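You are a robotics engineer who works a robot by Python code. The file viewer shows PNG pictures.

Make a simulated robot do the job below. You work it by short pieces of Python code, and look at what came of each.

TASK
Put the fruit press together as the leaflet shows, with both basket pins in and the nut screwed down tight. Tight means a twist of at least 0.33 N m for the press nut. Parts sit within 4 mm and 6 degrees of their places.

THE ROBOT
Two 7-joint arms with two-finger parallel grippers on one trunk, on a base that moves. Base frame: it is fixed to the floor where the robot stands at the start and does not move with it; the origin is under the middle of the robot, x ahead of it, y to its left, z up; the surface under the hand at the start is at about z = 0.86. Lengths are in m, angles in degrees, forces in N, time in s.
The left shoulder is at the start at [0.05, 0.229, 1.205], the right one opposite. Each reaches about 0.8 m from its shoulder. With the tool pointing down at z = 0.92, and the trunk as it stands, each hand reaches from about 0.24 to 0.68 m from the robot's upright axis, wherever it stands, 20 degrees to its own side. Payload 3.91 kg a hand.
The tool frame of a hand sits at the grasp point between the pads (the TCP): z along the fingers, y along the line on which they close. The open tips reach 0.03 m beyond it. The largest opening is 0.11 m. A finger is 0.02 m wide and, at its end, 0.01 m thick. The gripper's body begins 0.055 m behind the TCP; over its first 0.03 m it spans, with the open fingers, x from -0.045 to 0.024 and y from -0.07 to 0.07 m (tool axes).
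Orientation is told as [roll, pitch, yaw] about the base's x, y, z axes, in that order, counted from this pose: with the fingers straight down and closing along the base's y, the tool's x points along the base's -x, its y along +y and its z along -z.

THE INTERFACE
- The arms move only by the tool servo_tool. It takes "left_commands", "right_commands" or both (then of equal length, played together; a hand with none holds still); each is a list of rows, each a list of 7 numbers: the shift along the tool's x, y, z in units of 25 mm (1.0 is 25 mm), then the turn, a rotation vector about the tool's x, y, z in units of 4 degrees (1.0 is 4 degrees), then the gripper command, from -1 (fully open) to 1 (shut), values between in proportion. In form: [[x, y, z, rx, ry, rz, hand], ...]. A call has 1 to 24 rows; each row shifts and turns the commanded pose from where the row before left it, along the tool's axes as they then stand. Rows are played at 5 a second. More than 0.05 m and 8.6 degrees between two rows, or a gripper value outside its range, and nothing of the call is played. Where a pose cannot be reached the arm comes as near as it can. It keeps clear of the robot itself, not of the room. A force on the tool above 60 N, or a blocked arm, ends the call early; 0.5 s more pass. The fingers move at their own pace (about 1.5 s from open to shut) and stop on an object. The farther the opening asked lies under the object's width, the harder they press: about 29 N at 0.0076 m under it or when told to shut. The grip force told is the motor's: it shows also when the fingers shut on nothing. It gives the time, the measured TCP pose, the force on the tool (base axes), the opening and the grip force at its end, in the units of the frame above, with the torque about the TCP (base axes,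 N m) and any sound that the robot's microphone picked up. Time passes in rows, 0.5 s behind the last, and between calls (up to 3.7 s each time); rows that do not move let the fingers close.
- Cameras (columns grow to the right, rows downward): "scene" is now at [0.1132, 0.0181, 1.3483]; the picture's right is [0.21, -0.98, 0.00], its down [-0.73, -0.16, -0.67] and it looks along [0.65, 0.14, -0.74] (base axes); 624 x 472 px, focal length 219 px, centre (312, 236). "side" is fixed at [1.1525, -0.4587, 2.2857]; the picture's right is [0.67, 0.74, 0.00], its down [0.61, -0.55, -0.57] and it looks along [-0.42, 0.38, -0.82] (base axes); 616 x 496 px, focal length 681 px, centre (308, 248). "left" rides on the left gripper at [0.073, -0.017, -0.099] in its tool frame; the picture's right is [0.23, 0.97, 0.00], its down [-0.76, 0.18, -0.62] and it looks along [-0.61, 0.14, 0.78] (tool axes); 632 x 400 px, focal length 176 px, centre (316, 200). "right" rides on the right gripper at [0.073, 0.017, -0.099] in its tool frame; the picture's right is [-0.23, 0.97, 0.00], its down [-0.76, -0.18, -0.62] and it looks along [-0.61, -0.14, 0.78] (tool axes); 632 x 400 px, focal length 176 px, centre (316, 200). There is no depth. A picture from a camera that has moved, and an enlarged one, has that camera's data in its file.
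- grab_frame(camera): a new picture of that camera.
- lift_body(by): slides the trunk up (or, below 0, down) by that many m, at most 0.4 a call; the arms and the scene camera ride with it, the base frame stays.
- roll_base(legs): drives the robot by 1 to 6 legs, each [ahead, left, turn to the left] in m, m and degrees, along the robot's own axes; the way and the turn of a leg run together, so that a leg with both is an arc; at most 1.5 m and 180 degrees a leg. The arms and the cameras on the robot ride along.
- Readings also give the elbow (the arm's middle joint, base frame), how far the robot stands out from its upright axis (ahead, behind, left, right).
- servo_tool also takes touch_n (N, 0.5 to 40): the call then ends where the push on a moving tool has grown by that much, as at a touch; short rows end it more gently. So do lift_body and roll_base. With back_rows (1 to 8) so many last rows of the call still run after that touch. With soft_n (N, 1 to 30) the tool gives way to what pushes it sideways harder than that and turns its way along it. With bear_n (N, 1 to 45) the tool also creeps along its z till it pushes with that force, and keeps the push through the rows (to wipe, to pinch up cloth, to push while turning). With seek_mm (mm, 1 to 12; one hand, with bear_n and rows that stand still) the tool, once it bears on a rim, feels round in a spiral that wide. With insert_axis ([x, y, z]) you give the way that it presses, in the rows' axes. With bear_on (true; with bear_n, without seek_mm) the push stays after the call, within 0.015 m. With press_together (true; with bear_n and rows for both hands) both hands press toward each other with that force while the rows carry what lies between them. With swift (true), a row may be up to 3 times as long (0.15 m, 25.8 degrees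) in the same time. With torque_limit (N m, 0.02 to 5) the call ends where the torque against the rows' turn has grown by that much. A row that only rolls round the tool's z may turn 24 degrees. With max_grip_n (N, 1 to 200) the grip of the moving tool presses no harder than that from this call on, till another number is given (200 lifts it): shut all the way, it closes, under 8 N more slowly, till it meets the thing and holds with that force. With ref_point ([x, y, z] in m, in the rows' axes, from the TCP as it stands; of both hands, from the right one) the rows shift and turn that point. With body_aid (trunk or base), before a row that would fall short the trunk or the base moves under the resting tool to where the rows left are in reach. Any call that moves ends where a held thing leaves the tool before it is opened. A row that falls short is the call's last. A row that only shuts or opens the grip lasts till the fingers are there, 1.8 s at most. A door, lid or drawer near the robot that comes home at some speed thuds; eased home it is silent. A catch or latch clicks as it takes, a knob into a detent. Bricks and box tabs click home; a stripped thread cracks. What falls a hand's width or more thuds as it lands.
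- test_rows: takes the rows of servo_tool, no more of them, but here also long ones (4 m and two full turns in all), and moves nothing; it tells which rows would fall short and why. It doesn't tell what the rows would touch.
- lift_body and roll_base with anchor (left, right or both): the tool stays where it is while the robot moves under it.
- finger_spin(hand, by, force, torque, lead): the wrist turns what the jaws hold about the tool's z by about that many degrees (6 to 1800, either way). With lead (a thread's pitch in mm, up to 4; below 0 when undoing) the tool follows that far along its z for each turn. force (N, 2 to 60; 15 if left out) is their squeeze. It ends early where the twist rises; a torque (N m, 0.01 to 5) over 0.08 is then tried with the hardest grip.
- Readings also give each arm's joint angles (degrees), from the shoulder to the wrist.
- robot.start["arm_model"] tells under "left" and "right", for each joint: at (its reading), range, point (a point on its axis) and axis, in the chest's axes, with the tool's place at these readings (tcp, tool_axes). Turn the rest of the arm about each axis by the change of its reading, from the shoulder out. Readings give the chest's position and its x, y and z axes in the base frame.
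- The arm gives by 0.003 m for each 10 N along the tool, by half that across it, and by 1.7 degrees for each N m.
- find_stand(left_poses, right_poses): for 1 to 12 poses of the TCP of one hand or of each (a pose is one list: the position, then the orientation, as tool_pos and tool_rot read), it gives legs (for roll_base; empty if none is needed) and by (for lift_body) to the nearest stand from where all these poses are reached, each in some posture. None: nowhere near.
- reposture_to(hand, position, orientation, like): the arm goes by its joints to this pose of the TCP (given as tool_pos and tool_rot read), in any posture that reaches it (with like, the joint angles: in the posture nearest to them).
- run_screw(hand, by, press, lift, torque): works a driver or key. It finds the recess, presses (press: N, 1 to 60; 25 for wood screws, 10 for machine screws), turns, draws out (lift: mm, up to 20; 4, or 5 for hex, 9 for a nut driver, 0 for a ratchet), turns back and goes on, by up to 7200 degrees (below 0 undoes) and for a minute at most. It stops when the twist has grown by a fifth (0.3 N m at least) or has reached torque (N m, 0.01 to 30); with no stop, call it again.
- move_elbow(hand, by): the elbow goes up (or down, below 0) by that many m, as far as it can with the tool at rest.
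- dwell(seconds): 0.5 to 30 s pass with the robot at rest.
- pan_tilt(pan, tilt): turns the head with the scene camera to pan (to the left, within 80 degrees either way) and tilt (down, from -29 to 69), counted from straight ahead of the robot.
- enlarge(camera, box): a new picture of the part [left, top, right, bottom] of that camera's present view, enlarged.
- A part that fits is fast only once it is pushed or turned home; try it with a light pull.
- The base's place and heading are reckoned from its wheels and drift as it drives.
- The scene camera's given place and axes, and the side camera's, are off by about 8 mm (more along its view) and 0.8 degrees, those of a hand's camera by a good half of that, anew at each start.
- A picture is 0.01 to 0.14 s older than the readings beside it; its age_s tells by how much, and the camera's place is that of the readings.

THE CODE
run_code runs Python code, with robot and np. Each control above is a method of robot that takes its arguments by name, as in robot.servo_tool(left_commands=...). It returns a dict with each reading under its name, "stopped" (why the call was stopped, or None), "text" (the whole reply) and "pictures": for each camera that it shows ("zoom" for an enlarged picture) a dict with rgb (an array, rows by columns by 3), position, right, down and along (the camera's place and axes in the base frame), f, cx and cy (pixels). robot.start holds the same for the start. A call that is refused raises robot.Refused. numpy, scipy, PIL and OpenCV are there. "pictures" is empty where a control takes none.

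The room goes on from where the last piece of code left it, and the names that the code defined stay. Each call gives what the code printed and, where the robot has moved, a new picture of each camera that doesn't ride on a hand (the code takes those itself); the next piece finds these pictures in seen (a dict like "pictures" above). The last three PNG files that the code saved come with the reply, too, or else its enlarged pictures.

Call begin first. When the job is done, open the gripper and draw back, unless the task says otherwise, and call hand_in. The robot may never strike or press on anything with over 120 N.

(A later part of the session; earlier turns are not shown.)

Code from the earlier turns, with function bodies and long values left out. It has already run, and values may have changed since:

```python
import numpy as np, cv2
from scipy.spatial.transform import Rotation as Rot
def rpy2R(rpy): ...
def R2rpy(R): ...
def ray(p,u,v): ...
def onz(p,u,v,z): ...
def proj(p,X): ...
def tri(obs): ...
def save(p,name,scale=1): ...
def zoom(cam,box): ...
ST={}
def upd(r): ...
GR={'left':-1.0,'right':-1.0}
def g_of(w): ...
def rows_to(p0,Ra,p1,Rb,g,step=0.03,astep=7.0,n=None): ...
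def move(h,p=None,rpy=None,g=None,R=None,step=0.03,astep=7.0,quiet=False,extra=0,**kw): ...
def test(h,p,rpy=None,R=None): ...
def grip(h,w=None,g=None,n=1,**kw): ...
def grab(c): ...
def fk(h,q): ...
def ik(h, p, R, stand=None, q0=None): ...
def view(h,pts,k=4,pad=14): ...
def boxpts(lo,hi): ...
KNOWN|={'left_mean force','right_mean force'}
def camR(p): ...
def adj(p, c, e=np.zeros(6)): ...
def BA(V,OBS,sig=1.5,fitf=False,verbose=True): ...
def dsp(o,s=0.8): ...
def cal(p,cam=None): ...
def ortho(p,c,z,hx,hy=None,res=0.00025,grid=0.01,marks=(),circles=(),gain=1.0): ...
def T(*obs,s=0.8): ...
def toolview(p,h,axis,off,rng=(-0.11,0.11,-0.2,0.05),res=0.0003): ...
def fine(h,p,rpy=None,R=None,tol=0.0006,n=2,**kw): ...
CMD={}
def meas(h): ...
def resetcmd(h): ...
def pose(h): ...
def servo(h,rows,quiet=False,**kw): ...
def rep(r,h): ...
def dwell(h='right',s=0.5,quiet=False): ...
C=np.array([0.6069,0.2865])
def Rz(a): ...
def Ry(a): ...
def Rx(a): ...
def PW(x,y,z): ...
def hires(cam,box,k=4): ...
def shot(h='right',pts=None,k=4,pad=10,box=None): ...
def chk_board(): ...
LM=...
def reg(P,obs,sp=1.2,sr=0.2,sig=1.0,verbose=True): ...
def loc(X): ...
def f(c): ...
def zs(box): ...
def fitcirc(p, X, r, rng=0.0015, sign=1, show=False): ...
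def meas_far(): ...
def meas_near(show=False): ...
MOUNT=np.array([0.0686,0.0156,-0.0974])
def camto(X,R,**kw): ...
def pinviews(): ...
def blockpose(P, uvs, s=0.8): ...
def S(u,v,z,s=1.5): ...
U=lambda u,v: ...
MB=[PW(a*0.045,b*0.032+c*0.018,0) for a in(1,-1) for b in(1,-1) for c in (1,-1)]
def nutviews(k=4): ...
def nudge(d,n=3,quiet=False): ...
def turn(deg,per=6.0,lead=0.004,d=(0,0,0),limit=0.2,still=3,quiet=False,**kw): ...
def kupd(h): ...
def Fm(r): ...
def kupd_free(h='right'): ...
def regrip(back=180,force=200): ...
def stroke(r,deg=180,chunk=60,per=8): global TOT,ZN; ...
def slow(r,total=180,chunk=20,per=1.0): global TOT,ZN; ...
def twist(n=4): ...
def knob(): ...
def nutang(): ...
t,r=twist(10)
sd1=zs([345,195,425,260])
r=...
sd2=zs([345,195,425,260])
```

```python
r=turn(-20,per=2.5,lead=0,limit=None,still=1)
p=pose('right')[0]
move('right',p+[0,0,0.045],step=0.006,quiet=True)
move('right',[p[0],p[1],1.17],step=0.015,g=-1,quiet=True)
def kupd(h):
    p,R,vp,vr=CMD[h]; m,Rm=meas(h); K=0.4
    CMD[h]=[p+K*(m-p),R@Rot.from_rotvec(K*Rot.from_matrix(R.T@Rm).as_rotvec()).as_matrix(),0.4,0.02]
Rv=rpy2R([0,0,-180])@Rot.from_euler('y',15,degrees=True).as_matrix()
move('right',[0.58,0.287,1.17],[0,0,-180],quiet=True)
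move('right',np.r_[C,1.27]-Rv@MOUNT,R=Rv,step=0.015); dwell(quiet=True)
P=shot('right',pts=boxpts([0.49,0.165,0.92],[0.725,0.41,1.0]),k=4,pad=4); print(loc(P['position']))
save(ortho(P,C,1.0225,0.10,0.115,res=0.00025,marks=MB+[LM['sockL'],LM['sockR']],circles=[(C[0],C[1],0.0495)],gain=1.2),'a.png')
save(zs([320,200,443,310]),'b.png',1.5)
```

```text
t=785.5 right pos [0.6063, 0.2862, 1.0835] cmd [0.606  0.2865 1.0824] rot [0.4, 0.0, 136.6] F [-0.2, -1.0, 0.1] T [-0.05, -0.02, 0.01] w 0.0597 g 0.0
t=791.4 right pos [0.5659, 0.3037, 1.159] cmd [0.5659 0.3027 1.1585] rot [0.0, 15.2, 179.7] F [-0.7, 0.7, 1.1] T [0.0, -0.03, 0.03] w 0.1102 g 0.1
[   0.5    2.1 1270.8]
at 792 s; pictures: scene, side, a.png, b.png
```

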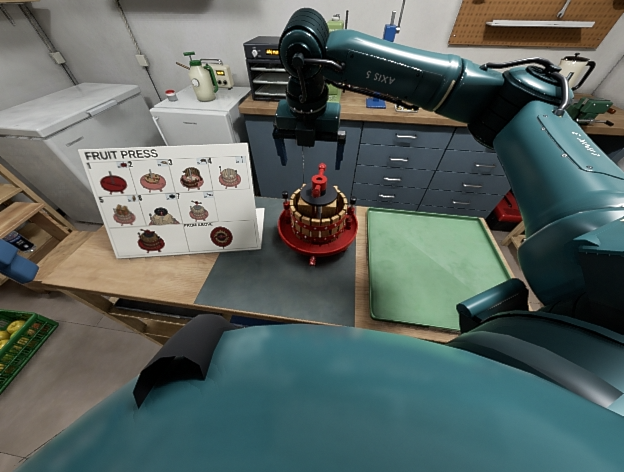

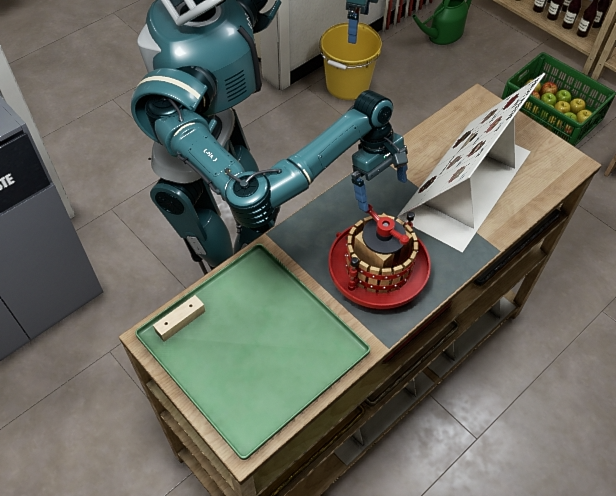

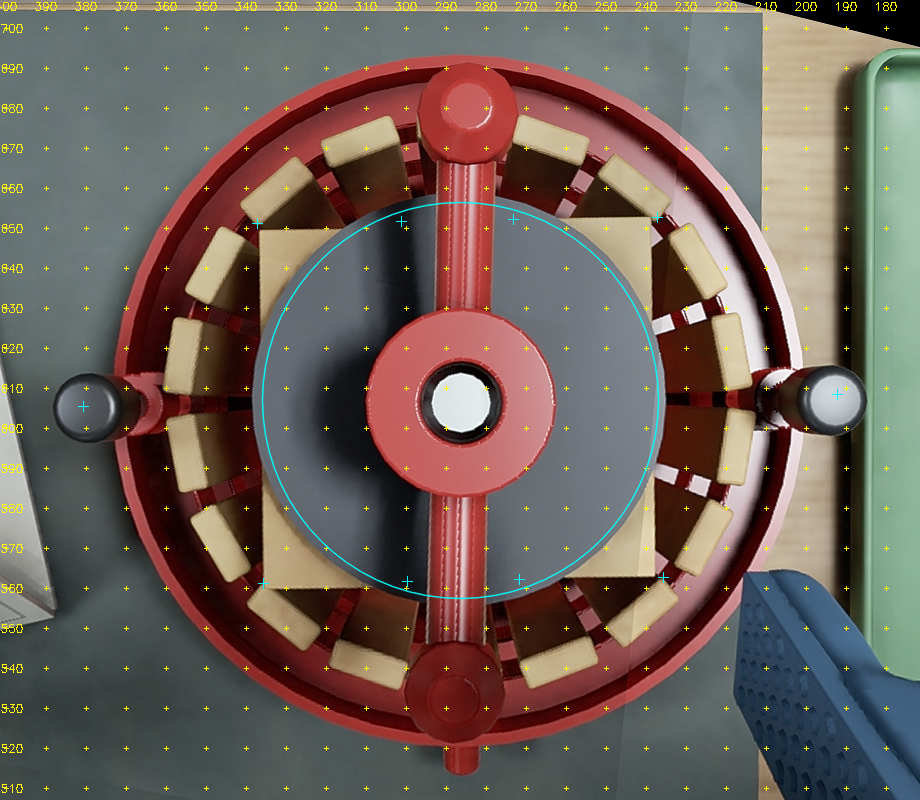

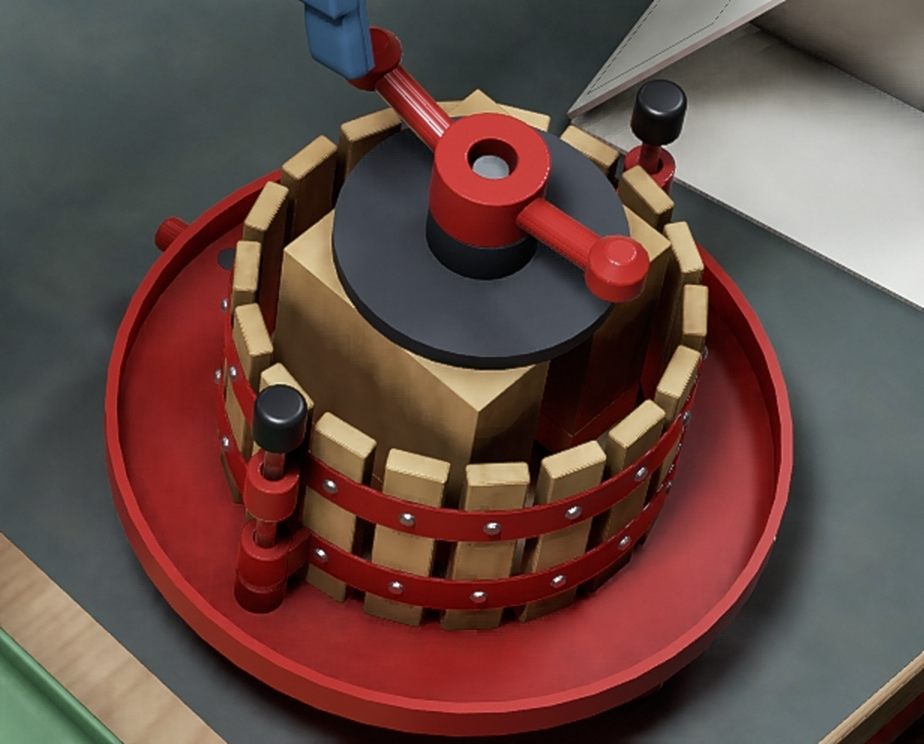

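```python
move('right',[0.50,0.22,1.18],[0,0,-150],quiet=True)
move('right',[0.44,0.05,1.18],[0,0,-90]); dwell(s=2.0)
sc=zoom('scene',[266,158,372,272]); save(sc,'a.png',1.6)
sd=zs([320,200,443,310]); save(sd,'b.png',1.2)
print(ST['left_width'],ST['right_width'])
```

```text
t=795.6 right pos [0.4401, 0.0491, 1.1802] cmd [0.44   0.0496 1.1801] rot [0.3, 0.2, -89.7] F [-0.2, -0.6, -0.3] T [0.01, 0.0, -0.03] w 0.1102 g 0.0
t=797.6 right pos [0.44, 0.0493, 1.1802] cmd [0.44   0.0496 1.1801] rot [0.1, 0.3, -90.0] F [0.09, 0.04, -0.02] T [-0.02, 0.02, 0.02] w 0.1102 g 0.0
0.1102 0.1102
at 798 s; pictures: scene, side, a.png, b.png
```

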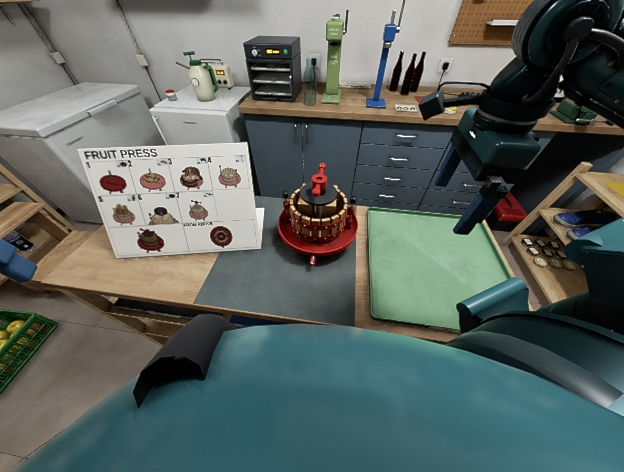

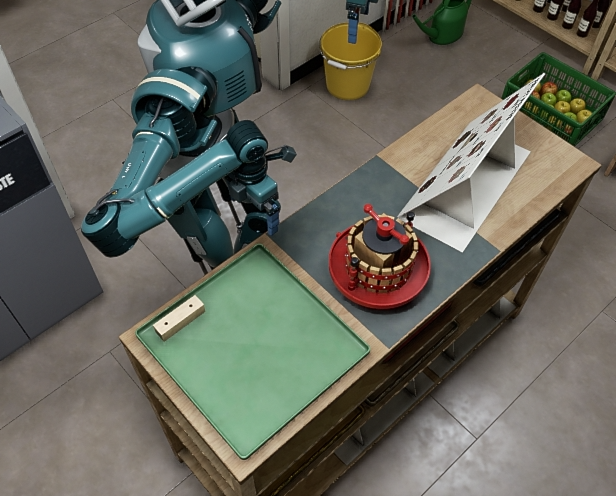

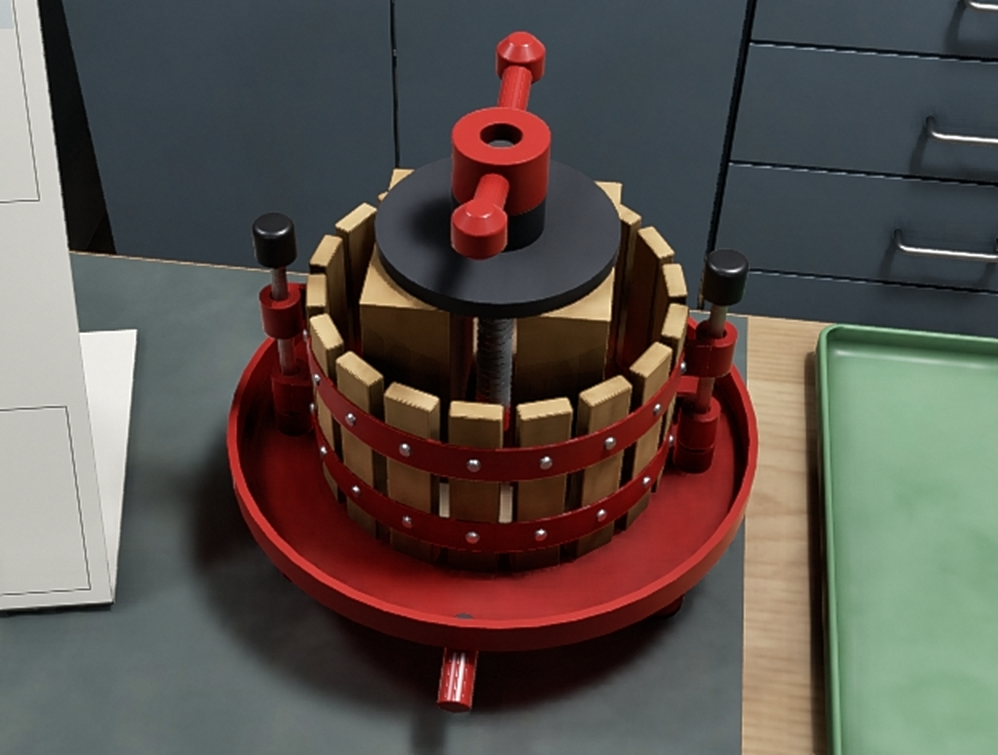

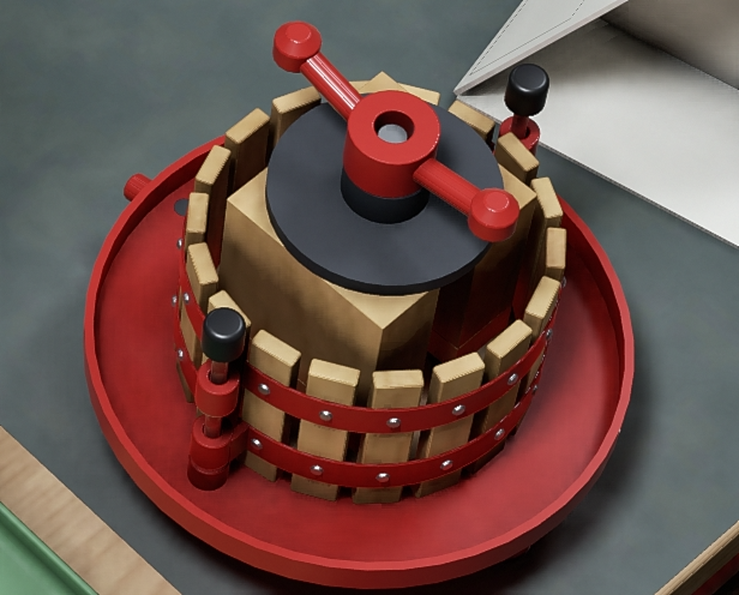

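Request:
hand_in()

```text
Handed in.
```

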